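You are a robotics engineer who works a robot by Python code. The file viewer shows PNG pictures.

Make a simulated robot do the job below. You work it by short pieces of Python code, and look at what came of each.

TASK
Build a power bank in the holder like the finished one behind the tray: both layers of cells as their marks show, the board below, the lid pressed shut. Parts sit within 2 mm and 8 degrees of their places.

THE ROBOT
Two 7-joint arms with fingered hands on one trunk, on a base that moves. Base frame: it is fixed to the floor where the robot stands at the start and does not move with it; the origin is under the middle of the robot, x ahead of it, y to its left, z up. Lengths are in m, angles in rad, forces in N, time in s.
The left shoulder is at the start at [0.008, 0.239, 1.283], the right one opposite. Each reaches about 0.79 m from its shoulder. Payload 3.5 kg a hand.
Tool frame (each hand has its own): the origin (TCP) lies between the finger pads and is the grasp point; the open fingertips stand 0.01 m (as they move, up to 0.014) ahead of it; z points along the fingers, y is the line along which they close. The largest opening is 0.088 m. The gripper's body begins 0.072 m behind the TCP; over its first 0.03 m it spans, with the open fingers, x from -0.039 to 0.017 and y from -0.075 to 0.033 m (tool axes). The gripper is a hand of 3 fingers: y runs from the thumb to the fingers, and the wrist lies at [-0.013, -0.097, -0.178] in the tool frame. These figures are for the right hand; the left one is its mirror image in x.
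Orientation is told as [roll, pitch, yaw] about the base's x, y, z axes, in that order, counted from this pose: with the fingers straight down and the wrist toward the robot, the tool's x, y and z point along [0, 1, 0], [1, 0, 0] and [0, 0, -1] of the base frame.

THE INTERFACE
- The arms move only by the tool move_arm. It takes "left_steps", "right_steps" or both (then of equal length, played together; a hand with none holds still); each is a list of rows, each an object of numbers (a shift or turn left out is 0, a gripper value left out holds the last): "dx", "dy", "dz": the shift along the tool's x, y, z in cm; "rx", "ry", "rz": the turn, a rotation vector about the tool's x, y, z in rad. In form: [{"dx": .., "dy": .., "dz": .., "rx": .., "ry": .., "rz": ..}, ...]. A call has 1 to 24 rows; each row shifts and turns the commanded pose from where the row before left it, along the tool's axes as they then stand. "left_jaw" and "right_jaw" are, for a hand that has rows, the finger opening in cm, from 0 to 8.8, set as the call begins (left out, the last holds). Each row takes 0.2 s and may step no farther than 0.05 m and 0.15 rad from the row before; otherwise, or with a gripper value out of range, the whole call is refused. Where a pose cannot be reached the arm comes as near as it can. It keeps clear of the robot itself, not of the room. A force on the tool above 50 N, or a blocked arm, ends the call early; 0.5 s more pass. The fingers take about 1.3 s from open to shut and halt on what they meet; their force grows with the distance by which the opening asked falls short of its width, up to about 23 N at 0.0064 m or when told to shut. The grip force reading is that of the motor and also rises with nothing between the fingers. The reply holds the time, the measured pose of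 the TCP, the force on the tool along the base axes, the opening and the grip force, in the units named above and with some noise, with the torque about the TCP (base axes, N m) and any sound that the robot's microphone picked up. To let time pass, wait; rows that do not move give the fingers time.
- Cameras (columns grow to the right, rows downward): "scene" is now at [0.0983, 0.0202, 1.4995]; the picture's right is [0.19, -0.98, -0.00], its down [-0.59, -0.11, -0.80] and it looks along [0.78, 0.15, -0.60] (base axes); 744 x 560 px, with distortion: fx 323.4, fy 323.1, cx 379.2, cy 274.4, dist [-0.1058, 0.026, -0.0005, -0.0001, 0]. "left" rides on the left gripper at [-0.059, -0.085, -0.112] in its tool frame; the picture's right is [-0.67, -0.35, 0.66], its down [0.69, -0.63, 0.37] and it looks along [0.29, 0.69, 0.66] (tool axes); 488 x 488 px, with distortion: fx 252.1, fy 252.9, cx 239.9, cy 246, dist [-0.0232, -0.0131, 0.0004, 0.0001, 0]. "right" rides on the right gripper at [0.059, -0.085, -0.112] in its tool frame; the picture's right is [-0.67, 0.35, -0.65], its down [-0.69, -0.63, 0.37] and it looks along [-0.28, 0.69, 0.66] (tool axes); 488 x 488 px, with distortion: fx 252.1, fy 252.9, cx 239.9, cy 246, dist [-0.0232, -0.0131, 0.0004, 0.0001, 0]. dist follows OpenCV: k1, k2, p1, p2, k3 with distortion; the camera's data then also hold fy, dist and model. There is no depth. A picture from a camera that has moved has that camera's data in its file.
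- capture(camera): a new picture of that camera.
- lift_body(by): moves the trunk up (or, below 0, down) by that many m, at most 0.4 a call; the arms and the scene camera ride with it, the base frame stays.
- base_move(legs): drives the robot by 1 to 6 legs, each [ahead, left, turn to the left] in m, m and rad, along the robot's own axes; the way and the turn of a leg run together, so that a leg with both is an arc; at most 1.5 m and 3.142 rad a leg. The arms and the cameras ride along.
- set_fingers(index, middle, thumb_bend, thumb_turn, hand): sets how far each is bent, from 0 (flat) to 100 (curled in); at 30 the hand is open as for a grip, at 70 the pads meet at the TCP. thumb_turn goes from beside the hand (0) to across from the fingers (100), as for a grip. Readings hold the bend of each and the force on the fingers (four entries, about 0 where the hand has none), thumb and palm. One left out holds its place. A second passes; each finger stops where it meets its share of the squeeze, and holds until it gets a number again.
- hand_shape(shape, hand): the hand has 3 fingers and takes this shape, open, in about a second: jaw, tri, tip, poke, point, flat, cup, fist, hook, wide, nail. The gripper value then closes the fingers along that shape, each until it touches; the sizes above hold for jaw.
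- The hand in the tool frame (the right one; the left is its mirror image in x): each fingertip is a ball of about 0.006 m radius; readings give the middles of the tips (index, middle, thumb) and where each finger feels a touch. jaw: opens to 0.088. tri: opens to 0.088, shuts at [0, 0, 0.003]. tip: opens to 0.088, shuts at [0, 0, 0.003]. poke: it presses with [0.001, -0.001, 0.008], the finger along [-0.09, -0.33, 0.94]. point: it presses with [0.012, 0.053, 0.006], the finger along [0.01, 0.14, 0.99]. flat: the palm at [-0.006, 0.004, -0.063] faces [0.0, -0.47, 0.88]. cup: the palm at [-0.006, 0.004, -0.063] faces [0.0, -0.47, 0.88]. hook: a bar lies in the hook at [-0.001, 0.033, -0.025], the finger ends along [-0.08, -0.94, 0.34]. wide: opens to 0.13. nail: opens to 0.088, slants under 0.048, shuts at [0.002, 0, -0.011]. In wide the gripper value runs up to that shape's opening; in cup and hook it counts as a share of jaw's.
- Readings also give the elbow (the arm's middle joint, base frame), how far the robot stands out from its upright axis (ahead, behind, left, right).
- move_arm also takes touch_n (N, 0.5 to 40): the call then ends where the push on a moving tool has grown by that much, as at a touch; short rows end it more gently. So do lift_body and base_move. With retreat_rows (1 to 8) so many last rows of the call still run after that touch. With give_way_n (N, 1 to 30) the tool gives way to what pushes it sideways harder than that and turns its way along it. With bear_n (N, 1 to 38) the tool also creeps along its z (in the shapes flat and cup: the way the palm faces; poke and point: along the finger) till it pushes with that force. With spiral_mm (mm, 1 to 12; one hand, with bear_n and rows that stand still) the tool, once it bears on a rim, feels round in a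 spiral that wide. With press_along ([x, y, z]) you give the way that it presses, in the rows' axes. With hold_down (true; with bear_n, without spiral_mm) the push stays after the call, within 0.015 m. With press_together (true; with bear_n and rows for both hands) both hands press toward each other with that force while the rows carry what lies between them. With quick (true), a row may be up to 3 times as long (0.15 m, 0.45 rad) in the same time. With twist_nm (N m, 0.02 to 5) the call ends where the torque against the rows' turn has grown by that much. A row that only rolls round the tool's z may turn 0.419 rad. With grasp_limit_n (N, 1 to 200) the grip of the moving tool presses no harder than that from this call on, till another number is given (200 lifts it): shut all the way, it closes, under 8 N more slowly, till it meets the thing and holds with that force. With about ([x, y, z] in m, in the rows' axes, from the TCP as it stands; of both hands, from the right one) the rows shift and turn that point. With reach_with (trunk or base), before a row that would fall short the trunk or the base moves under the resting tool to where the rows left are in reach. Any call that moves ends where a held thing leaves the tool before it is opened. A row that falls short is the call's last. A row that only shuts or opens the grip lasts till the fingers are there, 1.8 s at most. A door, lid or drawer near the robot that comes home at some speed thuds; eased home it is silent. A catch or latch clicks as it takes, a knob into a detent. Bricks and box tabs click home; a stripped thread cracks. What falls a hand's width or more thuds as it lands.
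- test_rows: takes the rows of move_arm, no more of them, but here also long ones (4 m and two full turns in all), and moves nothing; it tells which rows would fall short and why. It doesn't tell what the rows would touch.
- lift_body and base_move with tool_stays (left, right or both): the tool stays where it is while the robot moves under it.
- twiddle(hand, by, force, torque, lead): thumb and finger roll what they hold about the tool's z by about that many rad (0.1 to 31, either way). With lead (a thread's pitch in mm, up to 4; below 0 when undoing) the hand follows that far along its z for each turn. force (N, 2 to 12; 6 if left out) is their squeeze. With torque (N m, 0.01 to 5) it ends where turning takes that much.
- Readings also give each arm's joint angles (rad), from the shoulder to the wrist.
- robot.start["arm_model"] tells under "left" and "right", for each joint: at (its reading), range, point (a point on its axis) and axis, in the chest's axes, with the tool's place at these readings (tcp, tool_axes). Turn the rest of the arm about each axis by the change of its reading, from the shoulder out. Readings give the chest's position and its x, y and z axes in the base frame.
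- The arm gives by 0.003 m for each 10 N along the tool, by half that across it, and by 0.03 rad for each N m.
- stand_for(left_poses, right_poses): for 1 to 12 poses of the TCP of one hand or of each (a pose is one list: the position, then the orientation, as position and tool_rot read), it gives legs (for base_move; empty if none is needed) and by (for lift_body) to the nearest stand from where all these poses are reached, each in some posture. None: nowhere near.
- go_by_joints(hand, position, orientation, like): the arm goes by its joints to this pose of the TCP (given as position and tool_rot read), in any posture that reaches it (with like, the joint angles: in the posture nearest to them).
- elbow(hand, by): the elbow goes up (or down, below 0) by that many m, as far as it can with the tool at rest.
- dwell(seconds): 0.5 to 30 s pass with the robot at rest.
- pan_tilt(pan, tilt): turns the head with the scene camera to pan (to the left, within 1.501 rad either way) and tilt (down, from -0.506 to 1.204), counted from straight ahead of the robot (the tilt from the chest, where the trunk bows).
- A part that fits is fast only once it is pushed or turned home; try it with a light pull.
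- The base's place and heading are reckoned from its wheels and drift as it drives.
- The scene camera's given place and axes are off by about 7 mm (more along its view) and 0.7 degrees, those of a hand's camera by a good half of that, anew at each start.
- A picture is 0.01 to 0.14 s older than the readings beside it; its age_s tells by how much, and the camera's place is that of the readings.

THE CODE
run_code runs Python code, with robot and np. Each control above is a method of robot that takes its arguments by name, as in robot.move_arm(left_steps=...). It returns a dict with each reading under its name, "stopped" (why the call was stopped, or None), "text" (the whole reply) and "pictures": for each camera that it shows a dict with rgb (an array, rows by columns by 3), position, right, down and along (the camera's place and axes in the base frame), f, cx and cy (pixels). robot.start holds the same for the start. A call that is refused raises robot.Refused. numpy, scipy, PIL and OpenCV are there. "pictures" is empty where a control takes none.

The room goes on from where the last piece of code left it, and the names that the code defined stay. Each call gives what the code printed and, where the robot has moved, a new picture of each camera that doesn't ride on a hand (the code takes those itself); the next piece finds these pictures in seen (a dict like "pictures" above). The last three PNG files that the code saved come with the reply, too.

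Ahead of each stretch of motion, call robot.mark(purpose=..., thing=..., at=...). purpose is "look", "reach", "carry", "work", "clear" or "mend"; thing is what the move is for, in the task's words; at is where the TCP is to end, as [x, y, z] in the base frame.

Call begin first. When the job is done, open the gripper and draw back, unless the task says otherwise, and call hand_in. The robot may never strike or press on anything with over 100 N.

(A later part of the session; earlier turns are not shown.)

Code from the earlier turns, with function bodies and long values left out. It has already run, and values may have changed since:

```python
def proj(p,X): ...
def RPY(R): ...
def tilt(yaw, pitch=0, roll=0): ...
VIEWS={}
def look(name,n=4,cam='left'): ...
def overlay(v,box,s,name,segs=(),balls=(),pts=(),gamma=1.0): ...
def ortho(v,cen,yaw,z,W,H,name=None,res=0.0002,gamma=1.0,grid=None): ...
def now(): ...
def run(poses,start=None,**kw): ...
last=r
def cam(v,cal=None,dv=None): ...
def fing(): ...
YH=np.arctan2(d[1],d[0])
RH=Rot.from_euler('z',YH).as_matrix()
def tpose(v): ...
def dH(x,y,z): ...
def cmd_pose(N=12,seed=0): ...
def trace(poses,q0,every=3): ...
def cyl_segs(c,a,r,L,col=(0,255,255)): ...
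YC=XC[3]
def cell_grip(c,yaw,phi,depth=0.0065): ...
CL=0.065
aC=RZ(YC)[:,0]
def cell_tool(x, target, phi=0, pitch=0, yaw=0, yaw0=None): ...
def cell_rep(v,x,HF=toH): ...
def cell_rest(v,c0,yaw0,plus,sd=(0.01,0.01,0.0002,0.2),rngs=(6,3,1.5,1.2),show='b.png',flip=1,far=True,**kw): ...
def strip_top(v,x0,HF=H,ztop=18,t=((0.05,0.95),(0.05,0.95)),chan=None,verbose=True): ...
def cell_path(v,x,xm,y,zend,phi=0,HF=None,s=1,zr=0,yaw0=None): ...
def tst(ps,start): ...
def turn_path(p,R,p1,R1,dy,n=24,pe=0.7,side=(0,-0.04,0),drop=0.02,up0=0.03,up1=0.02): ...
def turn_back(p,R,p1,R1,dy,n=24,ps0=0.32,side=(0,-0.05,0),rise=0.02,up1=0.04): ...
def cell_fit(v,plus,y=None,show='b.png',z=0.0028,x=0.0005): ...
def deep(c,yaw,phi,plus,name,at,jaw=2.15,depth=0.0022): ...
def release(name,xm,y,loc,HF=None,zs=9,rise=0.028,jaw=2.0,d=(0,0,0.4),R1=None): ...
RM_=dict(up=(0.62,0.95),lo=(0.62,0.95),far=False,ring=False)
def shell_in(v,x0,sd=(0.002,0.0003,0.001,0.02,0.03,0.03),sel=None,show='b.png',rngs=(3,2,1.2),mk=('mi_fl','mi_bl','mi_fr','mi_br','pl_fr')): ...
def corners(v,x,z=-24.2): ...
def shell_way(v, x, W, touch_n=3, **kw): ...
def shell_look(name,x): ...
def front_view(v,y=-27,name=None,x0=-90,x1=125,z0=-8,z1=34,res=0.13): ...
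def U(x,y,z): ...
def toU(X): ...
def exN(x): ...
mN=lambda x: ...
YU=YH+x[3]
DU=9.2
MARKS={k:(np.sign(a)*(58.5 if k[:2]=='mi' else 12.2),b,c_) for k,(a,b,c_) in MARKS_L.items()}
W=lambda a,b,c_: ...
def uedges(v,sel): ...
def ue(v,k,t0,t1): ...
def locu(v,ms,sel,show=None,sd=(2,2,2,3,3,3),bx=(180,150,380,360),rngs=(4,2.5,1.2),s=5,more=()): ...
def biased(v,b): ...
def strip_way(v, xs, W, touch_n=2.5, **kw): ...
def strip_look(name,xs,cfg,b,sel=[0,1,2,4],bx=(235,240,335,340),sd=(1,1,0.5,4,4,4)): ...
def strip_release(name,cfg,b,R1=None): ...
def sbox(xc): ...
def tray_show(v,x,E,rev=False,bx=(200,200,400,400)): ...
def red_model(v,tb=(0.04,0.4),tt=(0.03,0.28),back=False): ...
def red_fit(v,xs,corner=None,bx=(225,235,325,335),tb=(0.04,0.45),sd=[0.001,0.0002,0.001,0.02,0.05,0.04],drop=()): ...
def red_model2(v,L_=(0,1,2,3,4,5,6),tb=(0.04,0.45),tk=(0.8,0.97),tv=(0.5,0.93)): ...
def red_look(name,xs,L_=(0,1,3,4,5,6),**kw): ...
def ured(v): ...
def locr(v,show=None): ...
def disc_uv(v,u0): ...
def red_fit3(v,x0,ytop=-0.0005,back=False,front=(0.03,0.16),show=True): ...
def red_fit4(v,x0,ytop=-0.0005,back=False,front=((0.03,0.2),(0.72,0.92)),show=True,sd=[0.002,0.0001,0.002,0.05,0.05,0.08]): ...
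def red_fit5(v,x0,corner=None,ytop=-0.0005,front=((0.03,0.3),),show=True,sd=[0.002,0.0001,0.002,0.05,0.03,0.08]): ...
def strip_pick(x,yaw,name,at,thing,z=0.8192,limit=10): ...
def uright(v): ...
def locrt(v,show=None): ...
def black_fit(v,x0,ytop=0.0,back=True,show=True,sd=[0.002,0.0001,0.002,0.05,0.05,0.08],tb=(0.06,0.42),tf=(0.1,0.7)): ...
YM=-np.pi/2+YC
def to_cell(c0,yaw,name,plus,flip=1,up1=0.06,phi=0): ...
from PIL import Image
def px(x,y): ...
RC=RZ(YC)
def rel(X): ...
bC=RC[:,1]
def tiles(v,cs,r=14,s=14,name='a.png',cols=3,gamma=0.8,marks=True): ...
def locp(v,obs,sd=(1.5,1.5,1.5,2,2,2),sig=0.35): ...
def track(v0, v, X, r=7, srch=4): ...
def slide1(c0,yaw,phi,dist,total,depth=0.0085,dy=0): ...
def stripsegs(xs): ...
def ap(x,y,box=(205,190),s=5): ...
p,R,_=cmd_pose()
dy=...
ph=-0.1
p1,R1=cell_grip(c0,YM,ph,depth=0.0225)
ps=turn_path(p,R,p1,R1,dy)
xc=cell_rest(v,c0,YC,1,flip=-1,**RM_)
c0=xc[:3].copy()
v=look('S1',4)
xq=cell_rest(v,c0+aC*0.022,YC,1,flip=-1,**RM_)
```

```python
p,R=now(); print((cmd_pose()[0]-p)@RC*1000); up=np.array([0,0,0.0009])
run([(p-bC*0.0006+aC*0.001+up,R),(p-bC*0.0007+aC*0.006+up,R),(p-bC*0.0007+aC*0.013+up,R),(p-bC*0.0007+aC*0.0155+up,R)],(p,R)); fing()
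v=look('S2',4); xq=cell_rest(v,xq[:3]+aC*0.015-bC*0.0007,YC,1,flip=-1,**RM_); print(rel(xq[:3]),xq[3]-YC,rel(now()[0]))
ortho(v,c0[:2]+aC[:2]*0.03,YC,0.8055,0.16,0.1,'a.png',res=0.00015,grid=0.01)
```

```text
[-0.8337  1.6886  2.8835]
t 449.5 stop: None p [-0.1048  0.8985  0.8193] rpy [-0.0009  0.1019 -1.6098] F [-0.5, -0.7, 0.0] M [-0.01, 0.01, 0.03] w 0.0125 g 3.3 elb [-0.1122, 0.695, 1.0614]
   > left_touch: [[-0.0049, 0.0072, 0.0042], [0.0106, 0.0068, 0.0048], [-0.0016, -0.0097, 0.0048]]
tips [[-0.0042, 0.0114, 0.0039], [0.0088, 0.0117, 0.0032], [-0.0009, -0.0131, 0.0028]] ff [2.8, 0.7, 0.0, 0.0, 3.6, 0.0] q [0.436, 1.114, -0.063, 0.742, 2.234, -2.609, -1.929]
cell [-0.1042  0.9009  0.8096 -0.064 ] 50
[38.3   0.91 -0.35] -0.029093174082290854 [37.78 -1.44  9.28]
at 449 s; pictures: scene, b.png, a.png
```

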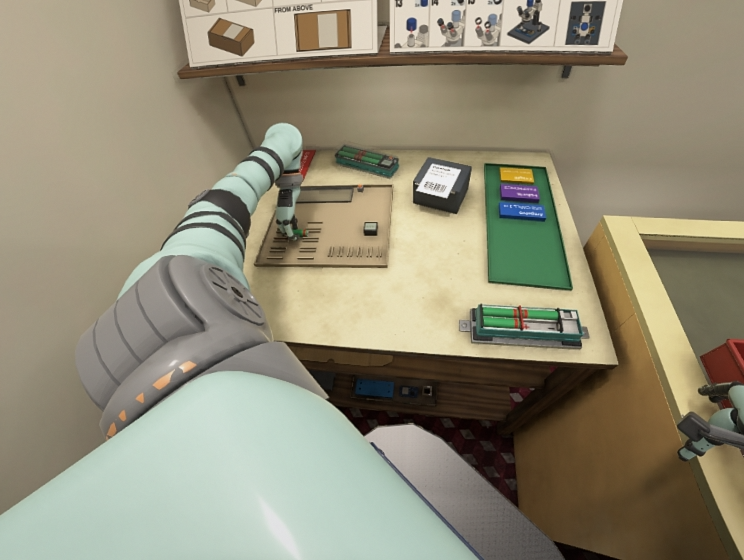

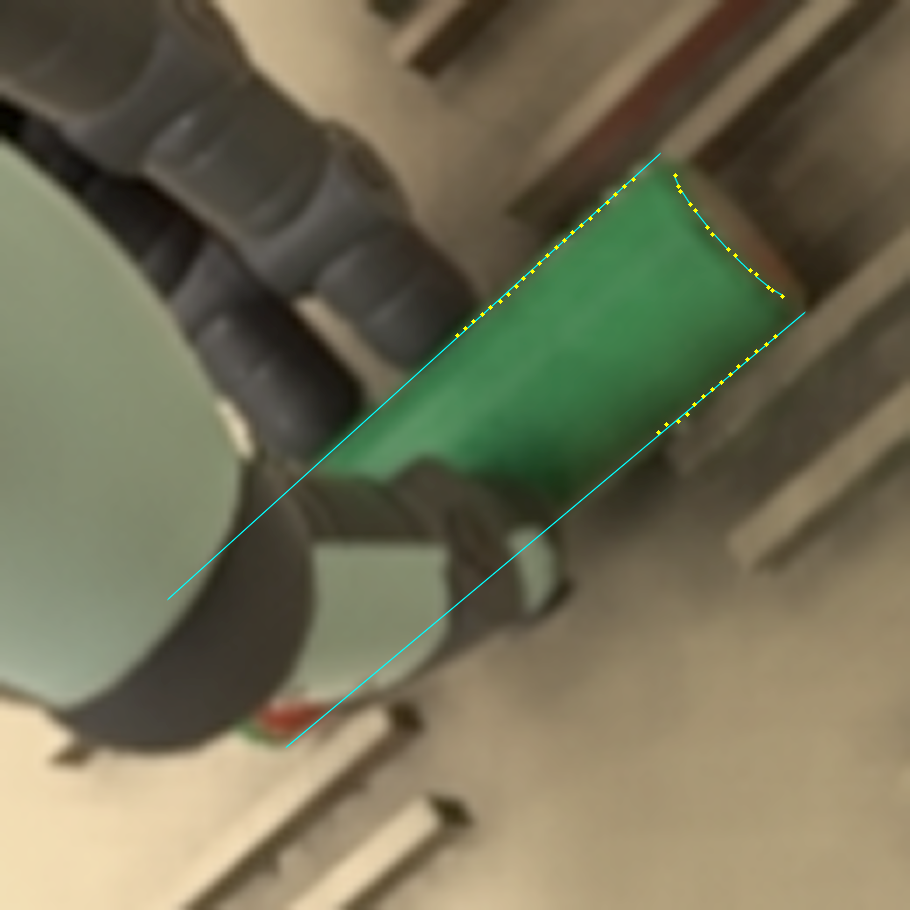

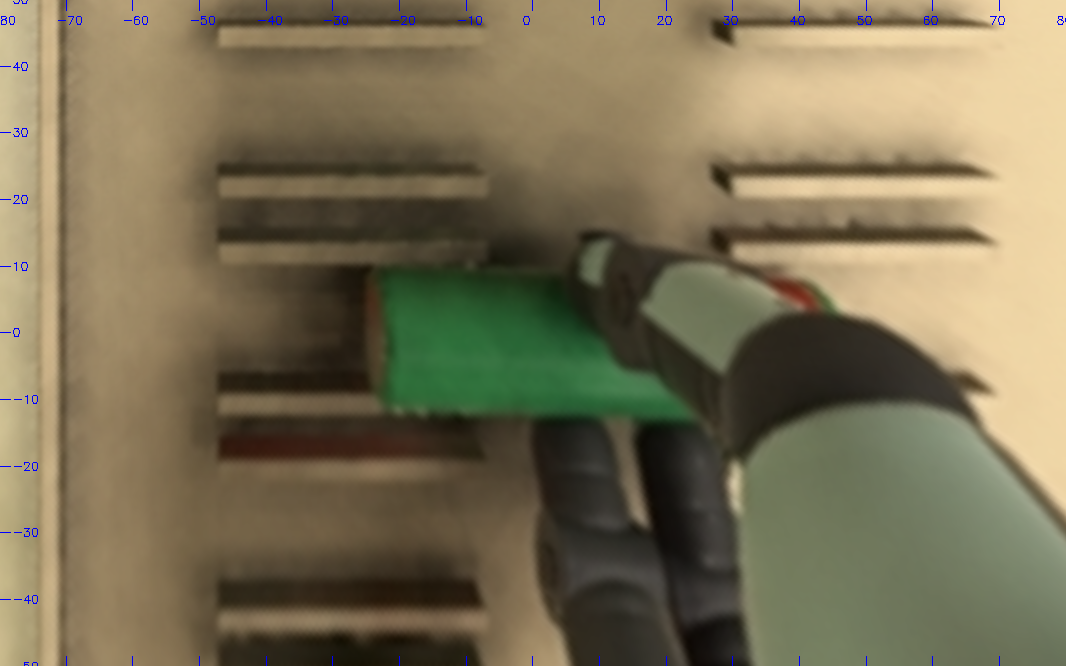

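```python
xm,y=35.3,-11.1
cq=xq[:3].copy(); cq[2]=0.8101
p,R=now(); pg,Rg=cell_grip(cq,YM-0.015,-0.07,depth=0.0032); t=tst([(pg,Rg),(pg+[0,0,0.012],Rg)],(p,R)); print(t); assert 'every row' in t[2]
xi=deep(cq,YM-0.015,-0.07,-1,'S3',U(xm,y,23),depth=0.0032,jaw=2.15)
```

```text
(np.float64(0.034), np.float64(1.2), 'every row is in reach')
t 451.6 stop: None p [-0.105   0.9034  0.8135] rpy [ 0.0002  0.0688 -1.6219] F [-1.5, -0.6, 0.2] M [0.02, 0.03, 0.05] w 0.0196 g 0.0 elb [-0.0889, 0.7066, 1.0624]
tips [[-0.0048, 0.0173, 0.0039], [0.01, 0.0159, 0.0025], [-0.0002, -0.0168, 0.0027]] ff [0.0, 0.1, 0.1, 0.0, 0.0, 0.1] q [0.536, 1.08, -0.079, 0.586, 2.147, -2.625, -2.016]
[0.83 2.71 3.21]
t 452.7 stop: None p [-0.1051  0.9029  0.8131] rpy [ 0.0004  0.068  -1.6197] F [-0.1, -0.3, 0.2] M [-0.04, -0.02, -0.04] w 0.0142 g 5.6 elb [-0.0889, 0.7066, 1.0624]
   > left_mean force: [-0.2, -0.58, -0.02]
   > left_touch: [[-0.0052, 0.0092, 0.0036], [0.0099, 0.0089, 0.0042], [0.0003, -0.0089, 0.0029]]
tips [[-0.005, 0.0129, 0.0027], [0.0094, 0.0132, 0.0039], [-0.0003, -0.0135, 0.0028]] ff [4.2, 2.3, 0.1, 0.0, 6.1, 0.0] q [0.534, 1.08, -0.079, 0.586, 2.147, -2.623, -2.014]
t 453.5 stop: None p [-0.1052  0.9008  0.8262] rpy [-0.0012  0.0686 -1.6205] F [0.1, -0.3, 0.4] M [0.02, -0.03, 0.03] w 0.0141 g 6.2 elb [-0.1032, 0.7056, 1.0725]
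   > left_touch: [[-0.0059, 0.0087, 0.0028], [0.0102, 0.0088, 0.0039], [-0.0004, -0.0091, 0.0025]]
tips [[-0.005, 0.0129, 0.0027], [0.0103, 0.013, 0.0036], [-0.0003, -0.0135, 0.0028]] ff [4.0, 2.2, 0.0, 0.0, 6.3, 0.0] q [0.508, 1.14, -0.169, 0.661, 2.295, -2.628, -1.955]
cell in tool [ 1.19 -0.14  3.41] [ 0.008 -0.013] 51
at 453 s; pictures: scene, b.png
```

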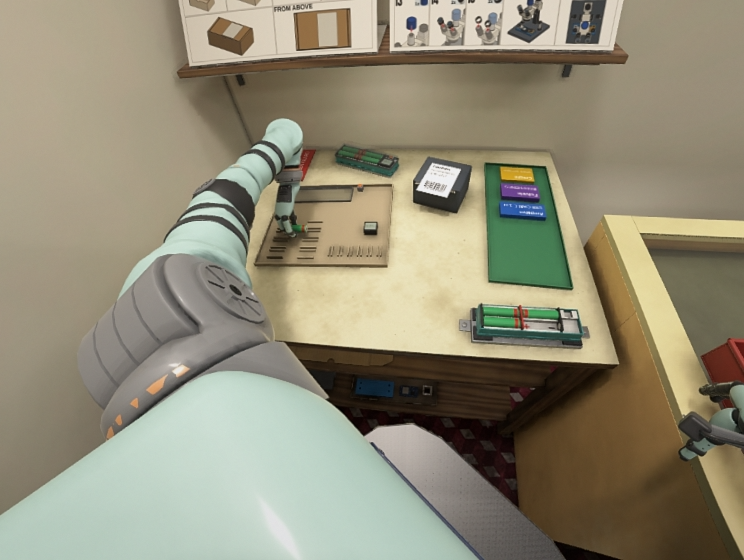

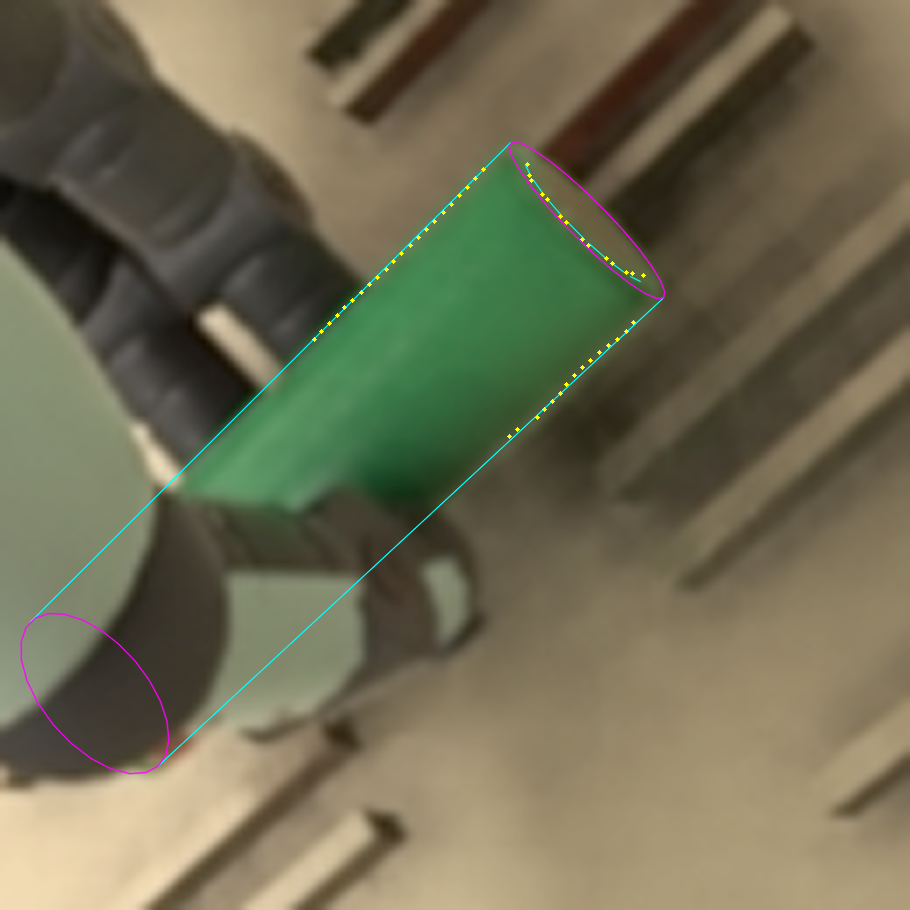

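```python
phi=0.2
pt,Rt=cell_tool(xi,U(xm+1.5,y,33),phi,0.055)
p,R,_=cmd_pose(); dy=RPY(Rt)[2]-RPY(R)[2]; print(dy)
ps=turn_back(p,R,pt,Rt,dy); print(tst(ps,(p,R))); trace(ps,np.array(last['left_joint angles']),every=3)
print(np.array([q[0] for q in ps]).round(3)[[0,2,4,6,8,12,16,19,20,21,22,23]])
```

```text
3.111225980557441
(np.float64(0.142), np.float64(4.22), 'every row is in reach')
0 [ 0.54  1.14 -0.17  0.61  2.3  -2.63 -1.95] 0.0 0.0 elb [-0.1   0.71  1.07] wr [-0.09  0.99  1.02]
3 [ 0.62  1.16 -0.19  0.41  2.41 -2.6  -1.73] 0.0 0.0 elb [-0.09  0.71  1.09] wr [-0.13  0.99  1.03]
6 [ 0.55  1.19 -0.12  0.38  2.5  -2.44 -1.5 ] 0.0 0.0 elb [-0.1   0.71  1.09] wr [-0.16  0.98  1.02]
9 [-0.08  1.23  0.2   1.13  2.55 -1.88 -1.13] 0.0 0.0 elb [-0.2   0.63  1.08] wr [-0.16  0.91  1.03]
12 [-0.38  1.11  0.37  1.83  2.09 -1.25 -0.59] 0.0 0.0 elb [-0.24  0.57  1.06] wr [-0.08  0.8   1.04]
15 [-0.26  0.88  0.19  2.3   1.26 -1.22  0.41] 0.0 0.0 elb [-0.21  0.55  1.  ] wr [0.04 0.69 1.05]
18 [ 0.05  0.36 -0.23  2.43  0.6  -1.87  1.12] 0.0 0.0 elb [-0.06  0.51  0.89] wr [0.17 0.59 1.05]
21 [ 0.28 -0.1  -0.52  2.05 -0.   -2.13  1.57] 0.0 0.0 elb [0.09 0.46 0.88] wr [0.33 0.51 1.04]
23 [ 0.37 -0.19 -0.5   1.82 -0.12 -2.12  1.74] 0.0 0.0 elb [0.13 0.45 0.9 ] wr [0.38 0.5  1.02]
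[[-0.105  0.903  0.834]
 [-0.105  0.903  0.842]
 [-0.105  0.903  0.847]
 [-0.105  0.903  0.847]
 [-0.096  0.888  0.852]
 [ 0.036  0.794  0.871]
 [ 0.184  0.712  0.882]
 [ 0.297  0.657  0.885]
 [ 0.336  0.641  0.885]
 [ 0.376  0.627  0.882]
 [ 0.406  0.623  0.875]
 [ 0.412  0.628  0.868]]
at 453 s; pictures: scene
```

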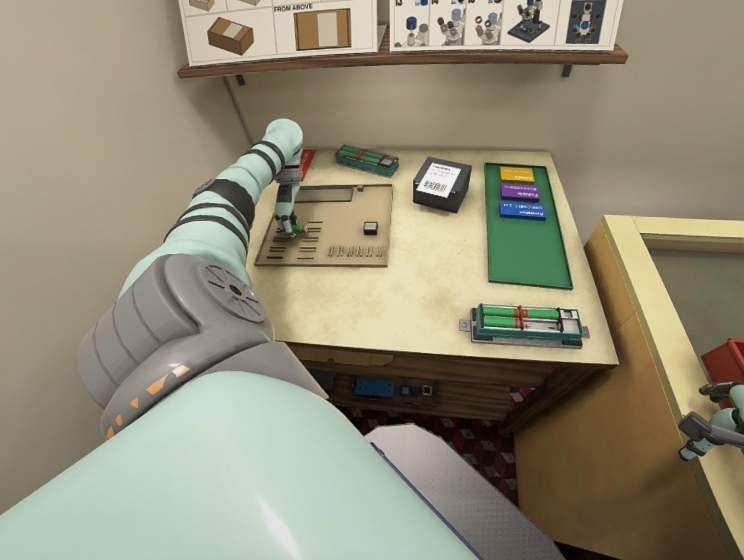

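```python
run(ps,(p,R)); fing()
v=look('S4',5)
xi=cell_fit(v,-1,z=xi[2],x=xi[0]); cell_rep(v,xi,toU)
PT={k:U(*MARKS[k][:2],0) for k in('pl_fr','mi_fr')}; PT['BR']=U(109.95,26.15,DU); PT['FR']=U(109.95,-26.15,DU); PT['FL']=U(-75.15,-26.15,DU); PT['sF']=U(70.6,-23.25,17.8)
uv=proj(cam(v),list(PT.values())); print(dict(zip(PT,uv.round(1).tolist()))); tiles(v,uv,name='c.png')
overlay(v,(205,190,425,390),5,'a.png',pts=[U(m[0],m[1],0) for m in MARKS.values()],segs=stripsegs((0,70.6)),gamma=0.6)
```

```text
t 458.7 stop: None p [0.4106 0.63   0.8686] rpy [-0.0386 -0.1955  1.4912] F [0.0, -0.8, 0.0] M [-0.02, -0.03, 0.0] w 0.0122 g 6.2 elb [0.1194, 0.503, 0.902]
   > left_touch: [[-0.005, 0.0087, 0.0029], [0.0104, 0.0097, 0.0045], [0.0004, -0.0086, 0.0033]]
tips [[-0.0053, 0.0129, 0.002], [0.0103, 0.013, 0.0036], [0.0004, -0.0134, 0.0027]] ff [3.7, 2.0, 0.0, 0.0, 5.6, 0.0] q [0.485, -0.033, -0.625, 1.829, 0.232, -2.389, 2.054]
cell in tool [2.27 0.3  5.89] [-0.007 -0.013] 56
left end [ 2.29 -8.37 29.16] right end [67.21 -9.25 32.36]
{'pl_fr': [259.1, 327.9], 'mi_fr': [308.8, 287.5], 'BR': [334.4, 201.1], 'FR': [383.6, 240.4], 'FL': [173.2, 406.8], 'sF': [317.4, 276.0]}
at 459 s; pictures: scene, b.png, c.png, a.png
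```

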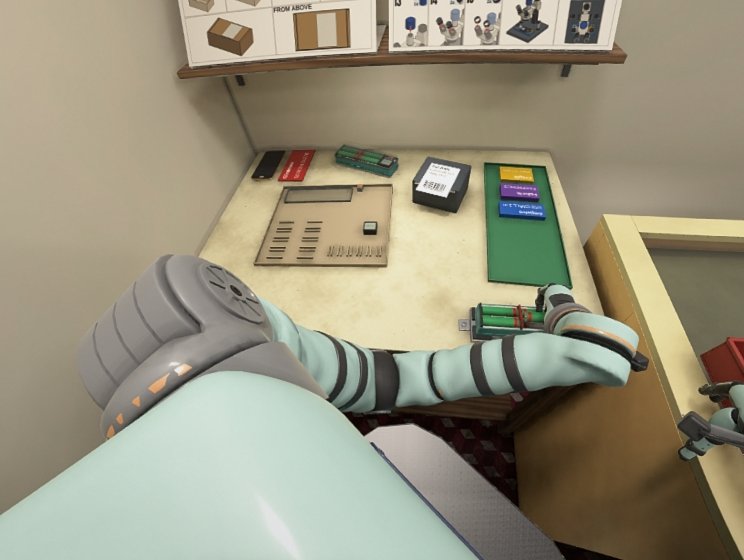

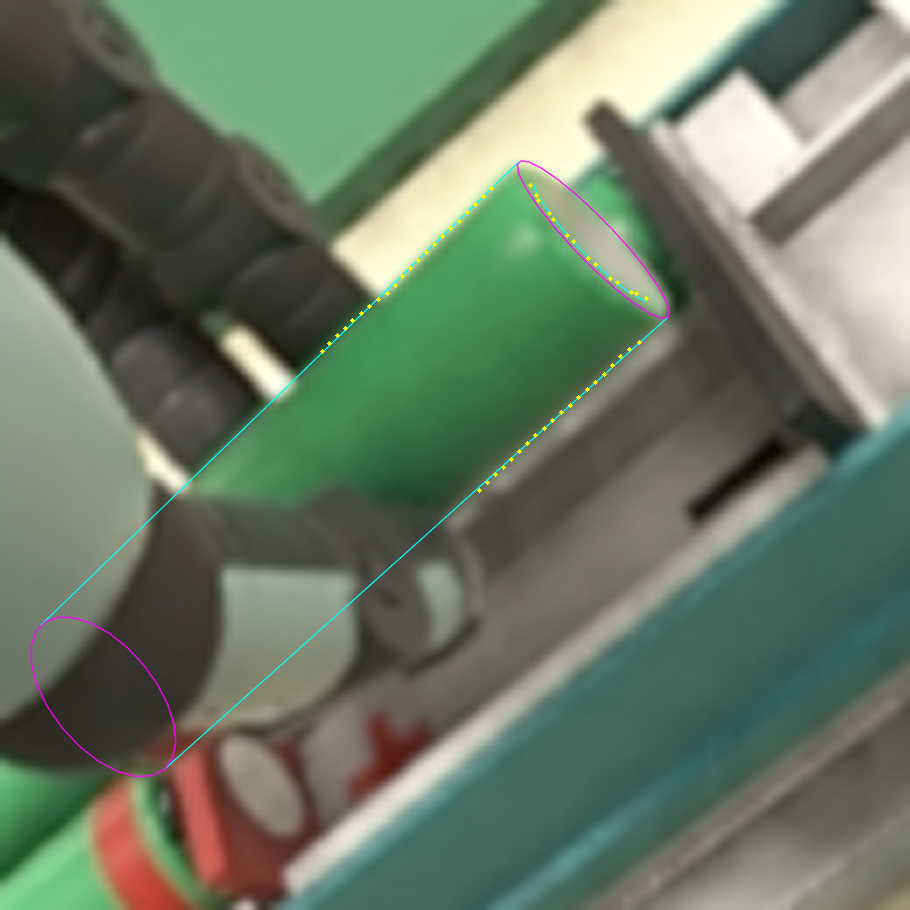

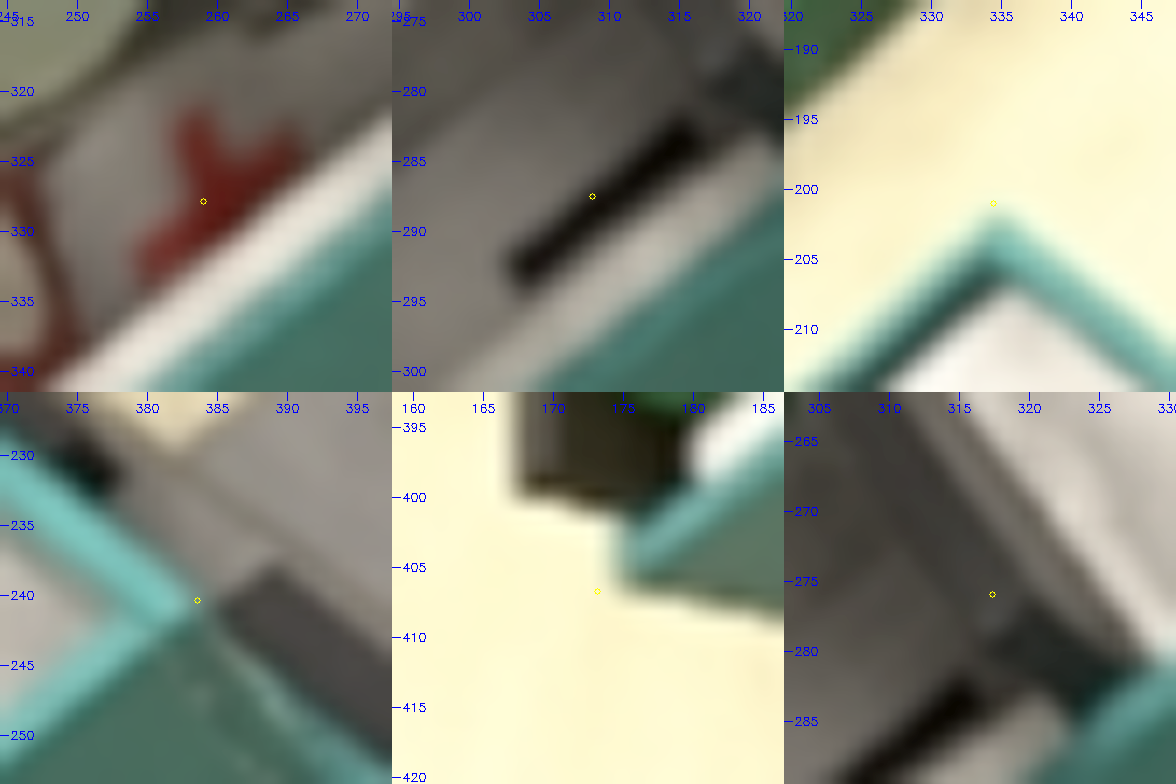

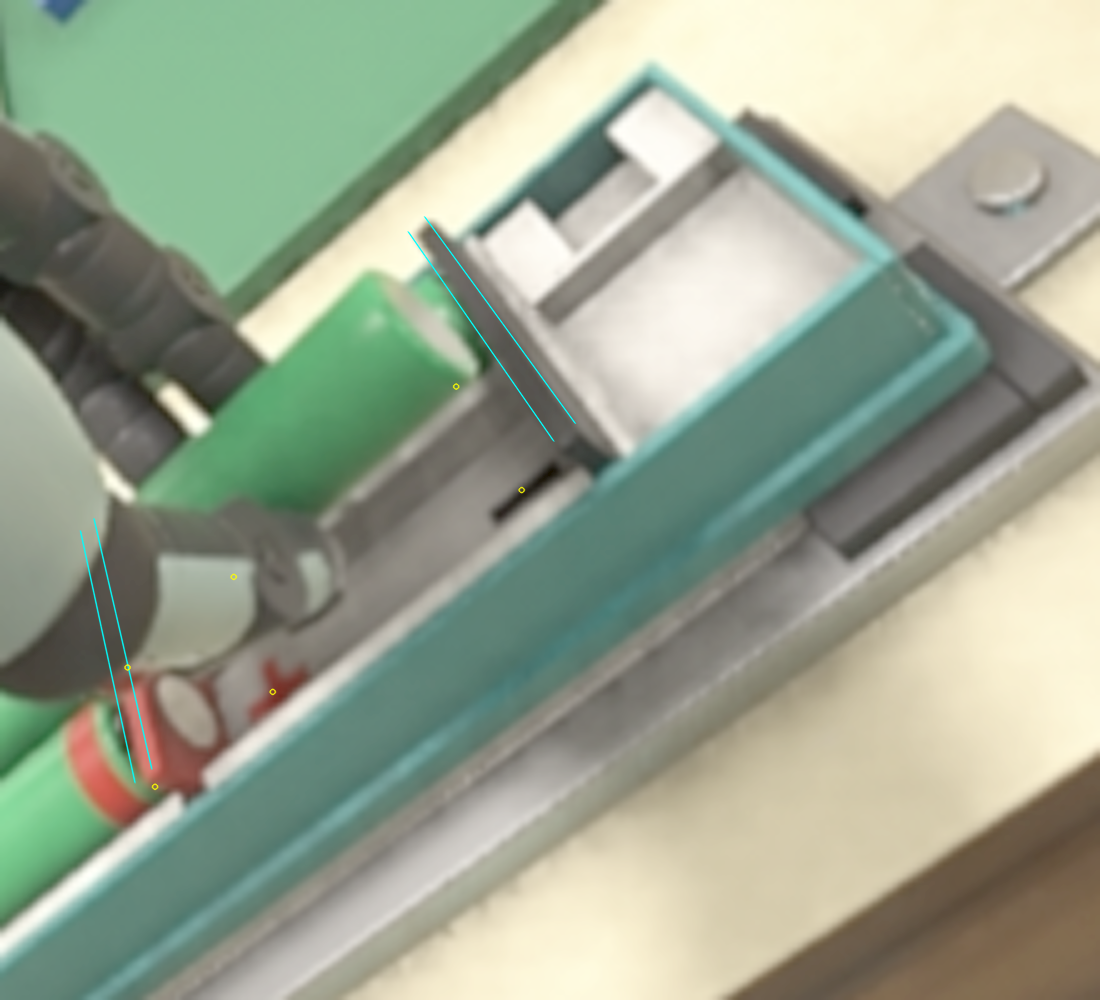

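```python
v=look('S5',3)
locp(v,list(zip(list(PT.values())[:5],np.array([(260.1,328.5),(309.6,288.3),(334.9,201.4),(383.4,240.8),(174.3,406.4)]))))
xi=cell_fit(v,-1,z=xi[2],x=xi[0],y=0.0,show=None); cell_rep(v,xi,toU)
sr=strip_top(v,0.3,U,17.8,t=((0.03,0.4),(0.03,0.4))); sg=strip_top(v,70.6,U,17.8)
off=(cmd_pose()[0]-now()[0])@RH*1000; print(off)
overlay(v,(205,190,425,390),5,'a.png',pts=[U(m[0],m[1],0) for m in MARKS.values()],segs=stripsegs((sr[0],sg[0])),gamma=0.6)
```

```text
dv [ 0.04 -0.32  1.  ] [ 0.3  0.8 -0.1] [[-0.3, -0.5], [-0.2, -0.5], [-0.1, 0.3], [0.5, 0.2], [0.1, 0.2]]
cell in tool [2.2  0.02 5.47] [-0.004 -0.012] 56
left end [ 2.38 -9.16 30.56] right end [67.3  -9.81 33.67]
strip top x [ 0.59 -0.04  1.69] [11, 14]
strip top x [70.54  0.52  1.88] [23, 25]
[ 0.8992 -1.615  -0.4131]
at 459 s; pictures: scene, a.png
```

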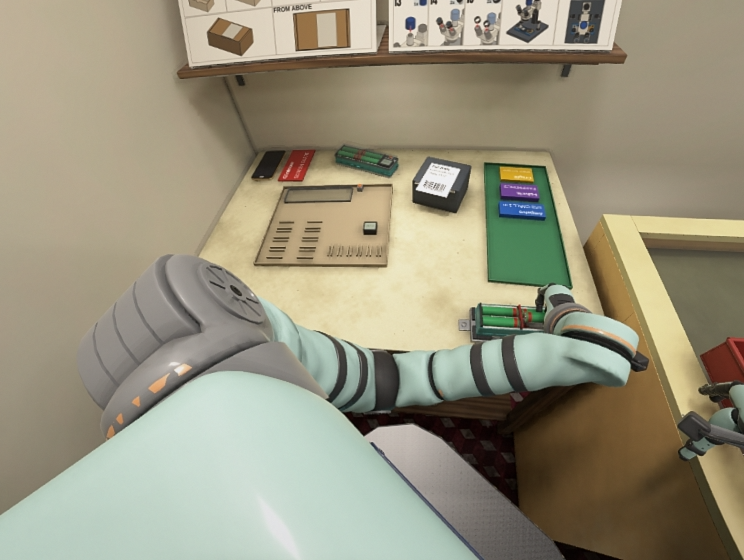

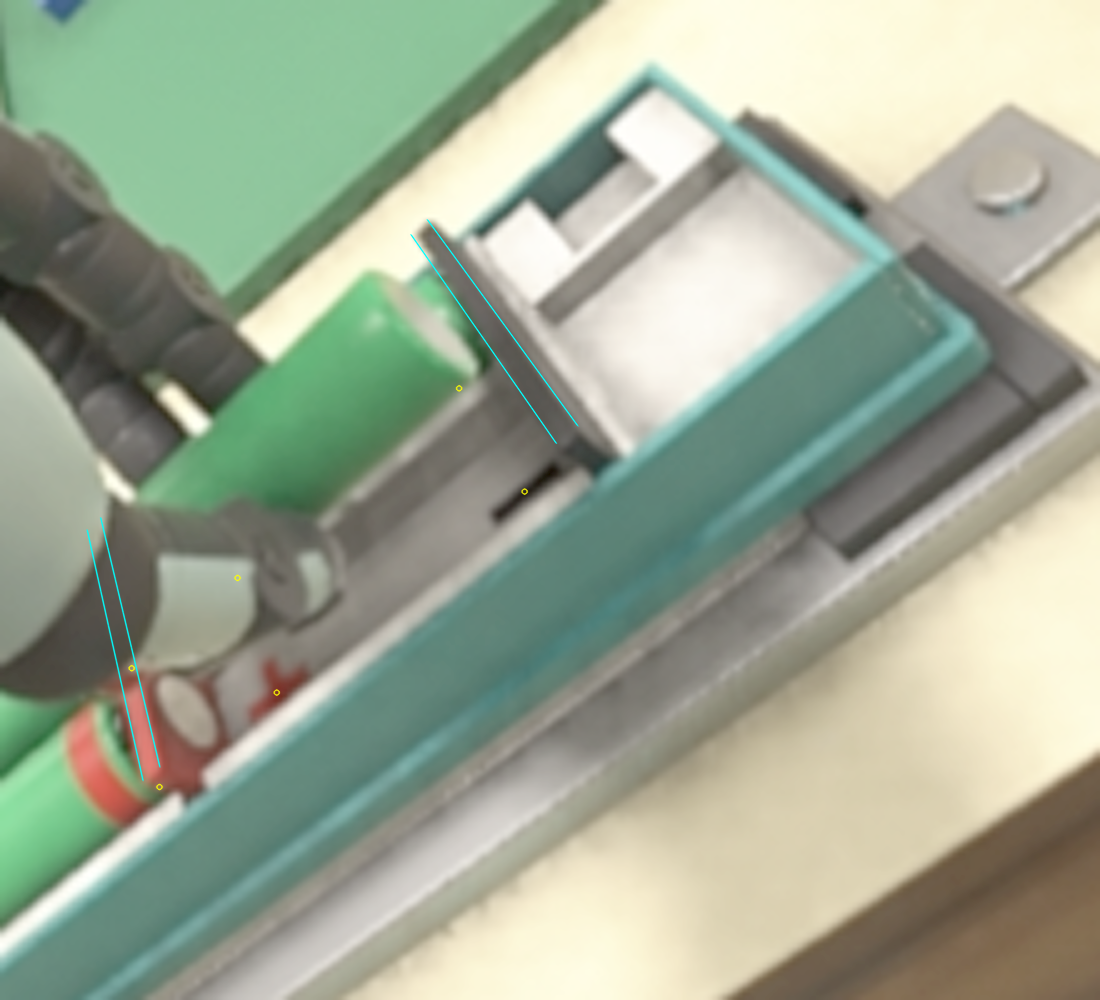

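```python
xm=35.55
p,R=tpose(v); st=(p+dH(*(0.3*off)),R)
ps=[cell_tool(xi,U(xm+0.7,y+0.5,30.4),phi,0.06)]+cell_path(v,xi,xm,y,20.0,phi,U)
run(ps,st,touch_n=2.5); fing()
v0=v; v=look('S6',3); v['dv']=v0['dv'].copy()
TP=[PT['BR'],PT['FR'],PT['FL'],PT['sF']]
locp(v,[(X,track(v0,v,X)) for X in TP])
xi2=cell_fit(v,-1,y=0.0,z=xi[2],x=xi[0],show=None); cell_rep(v,xi2,toU)
overlay(v,(205,190,425,390),5,'a.png',pts=[U(m[0],m[1],0) for m in MARKS.values()],segs=stripsegs((0.6,70.6)),gamma=0.6)
```

```text
t 461.2 stop: None p [0.4097 0.6282 0.8558] rpy [ 0.0056 -0.2014  1.4933] F [0.5, -0.5, 0.0] M [0.0, 0.0, -0.03] w 0.0119 g 6.5 elb [0.1214, 0.5076, 0.9034]
   > left_touch: [[-0.005, 0.0081, 0.0036], [0.0094, 0.008, 0.0036], [-0.0003, -0.0106, 0.0037]]
tips [[-0.005, 0.0114, 0.0039], [0.0093, 0.0115, 0.003], [0.0004, -0.0134, 0.0027]] ff [3.4, 2.4, 0.1, 0.0, 6.1, 0.0] q [0.501, -0.019, -0.656, 1.773, 0.267, -2.417, 2.112]
dv [0.48 0.33 0.5 ] [-0.6 -1.1  1. ] [[0.2, 0.1], [0.0, -0.0], [0.2, 0.2], [-1.6, -0.3]]
cell in tool [1.39 0.06 5.85] [-0.014  0.002] 56
left end [  2.66 -10.35  18.9 ] right end [ 67.66 -10.72  18.28]
at 461 s; pictures: scene, a.png
```

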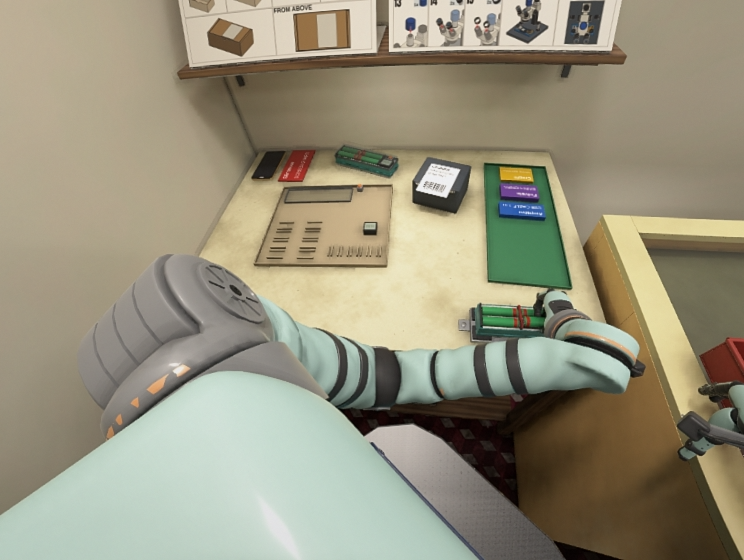

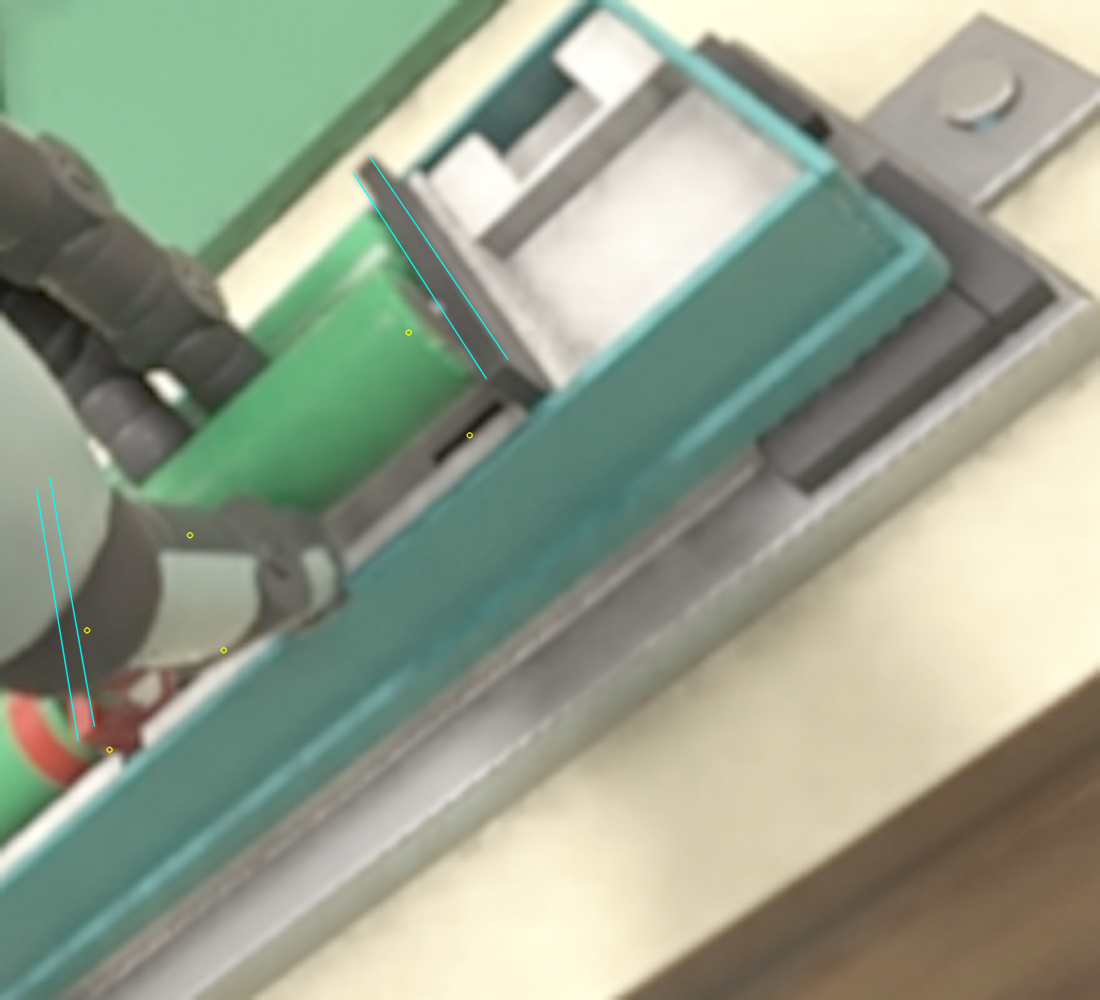

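```python
v=release('S7',35.3,y,None,HF=U,d=(0.2,-0.1,0.5),jaw=2.0,R1=tilt(np.pi/2+YH,0.08),rise=0.03)
v['dv']=np.zeros(6)
locp(v,[(X,track(VIEWS['R5'],v,X)) for X in (PT['BR'],PT['FR'],PT['sF'])])
overlay(v,(185,220,405,420),5,'a.png',segs=cyl_segs(U(35.3,y,9),U(1,0,0)*1000-U(0,0,0)*1000,0.009,CL)+stripsegs((0.3,70.6)),gamma=0.8)
s=look('S7s',6,'scene'); overlay(s,(330,170,410,250),12,'b.png')
```

```text
t 463.9 stop: None p [0.4096 0.6267 0.8867] rpy [ 0.0016 -0.0787  1.4925] F [-0.4, 0.2, 0.1] M [0.02, 0.0, 0.02] w 0.0168 g 0.0 elb [0.1401, 0.5027, 0.9089]
dv [ 0.12  2.35 -0.2 ] [-0.4  0.6 -0.7] [[0.2, 0.3], [0.2, 0.1], [-0.7, -1.5]]
at 464 s; pictures: scene, a.png, b.png
```

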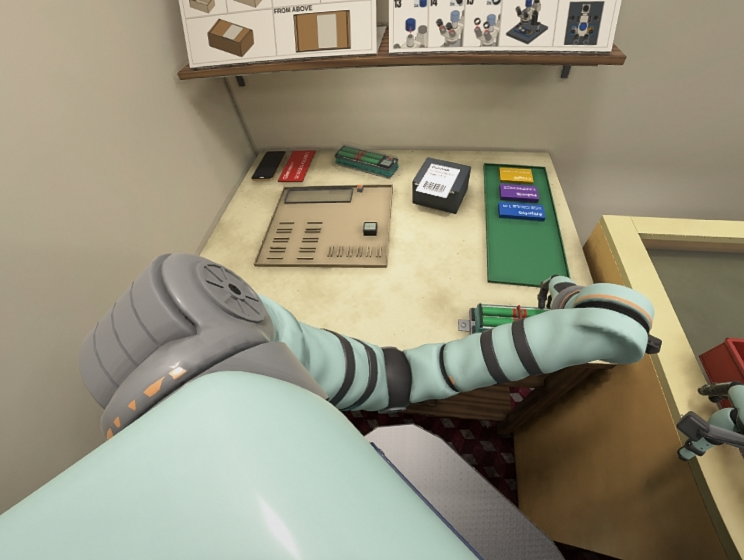

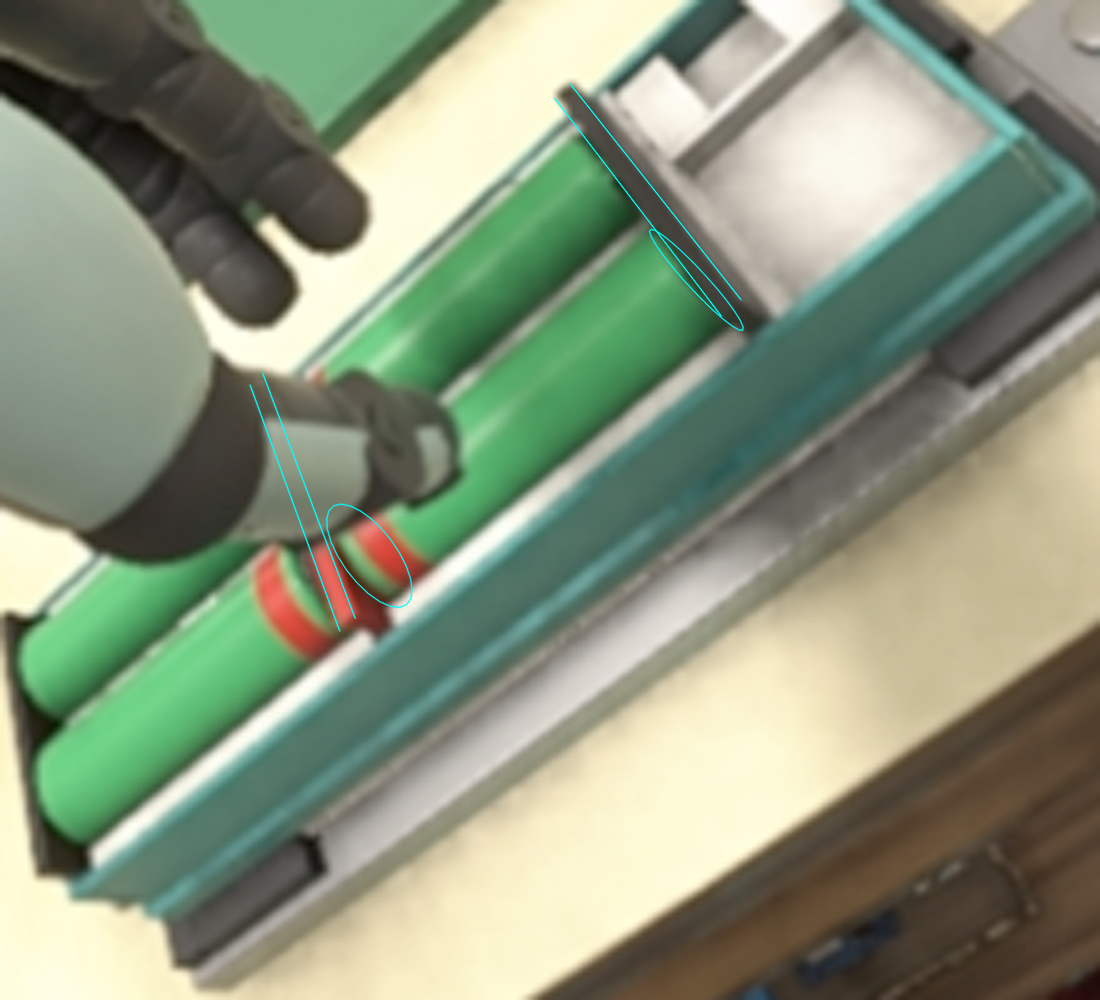

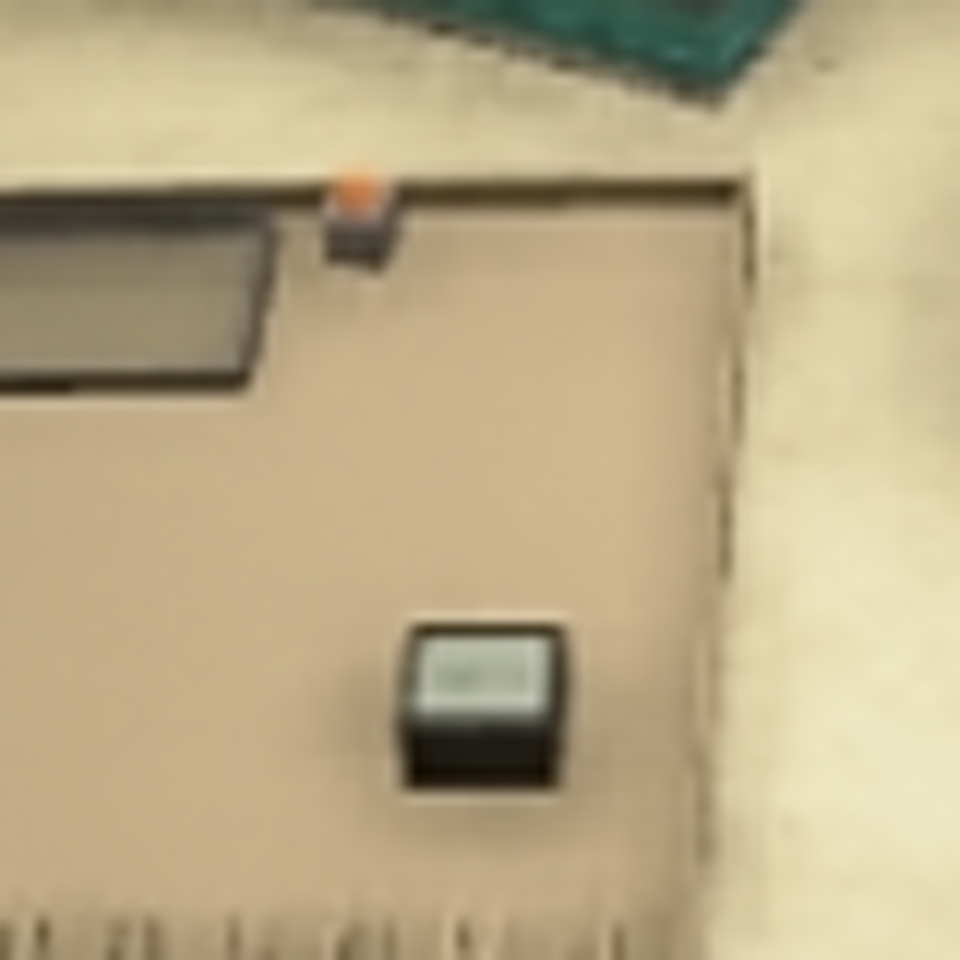

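```python
ims=[]
for k in('R5','R6','S5'):
    v=VIEWS[k]; o=U(91,0,0)
    ims.append(np.vstack([ortho(v,o[:2],YU,U(0,0,z)[2],0.05,0.06,None,res=0.00012,gamma=0.9,grid=0.005) for z in(8.9,0)]))
Image.fromarray(np.hstack(ims)).save('a.png')
ims=[]
for k in('G2','J1','H1','F1','O1','M2'):
    v=VIEWS[k]; u=proj(cam(v),[0.0621,0.9088,0.81])[0]; print(k,u.round(),np.linalg.norm(cam(v)['position']-[0.0621,0.9088,0.81]).round(3))
    u=np.clip(u,50,437).astype(int)
    ims.append(overlay(v,(u[0]-50,u[1]-50,u[0]+50,u[1]+50),4,None,gamma=0.7))
Image.fromarray(np.vstack([np.hstack(ims[:3]),np.hstack(ims[3:])])).save('b.png')
```

```text
G2 [351. 222.] 0.161
J1 [453. 111.] 0.194
H1 [373.  91.] 0.236
F1 [413. 278.] 0.145
O1 [380. 250.] 0.152
M2 [558. 164.] 0.162
at 464 s; pictures: a.png, b.png
```

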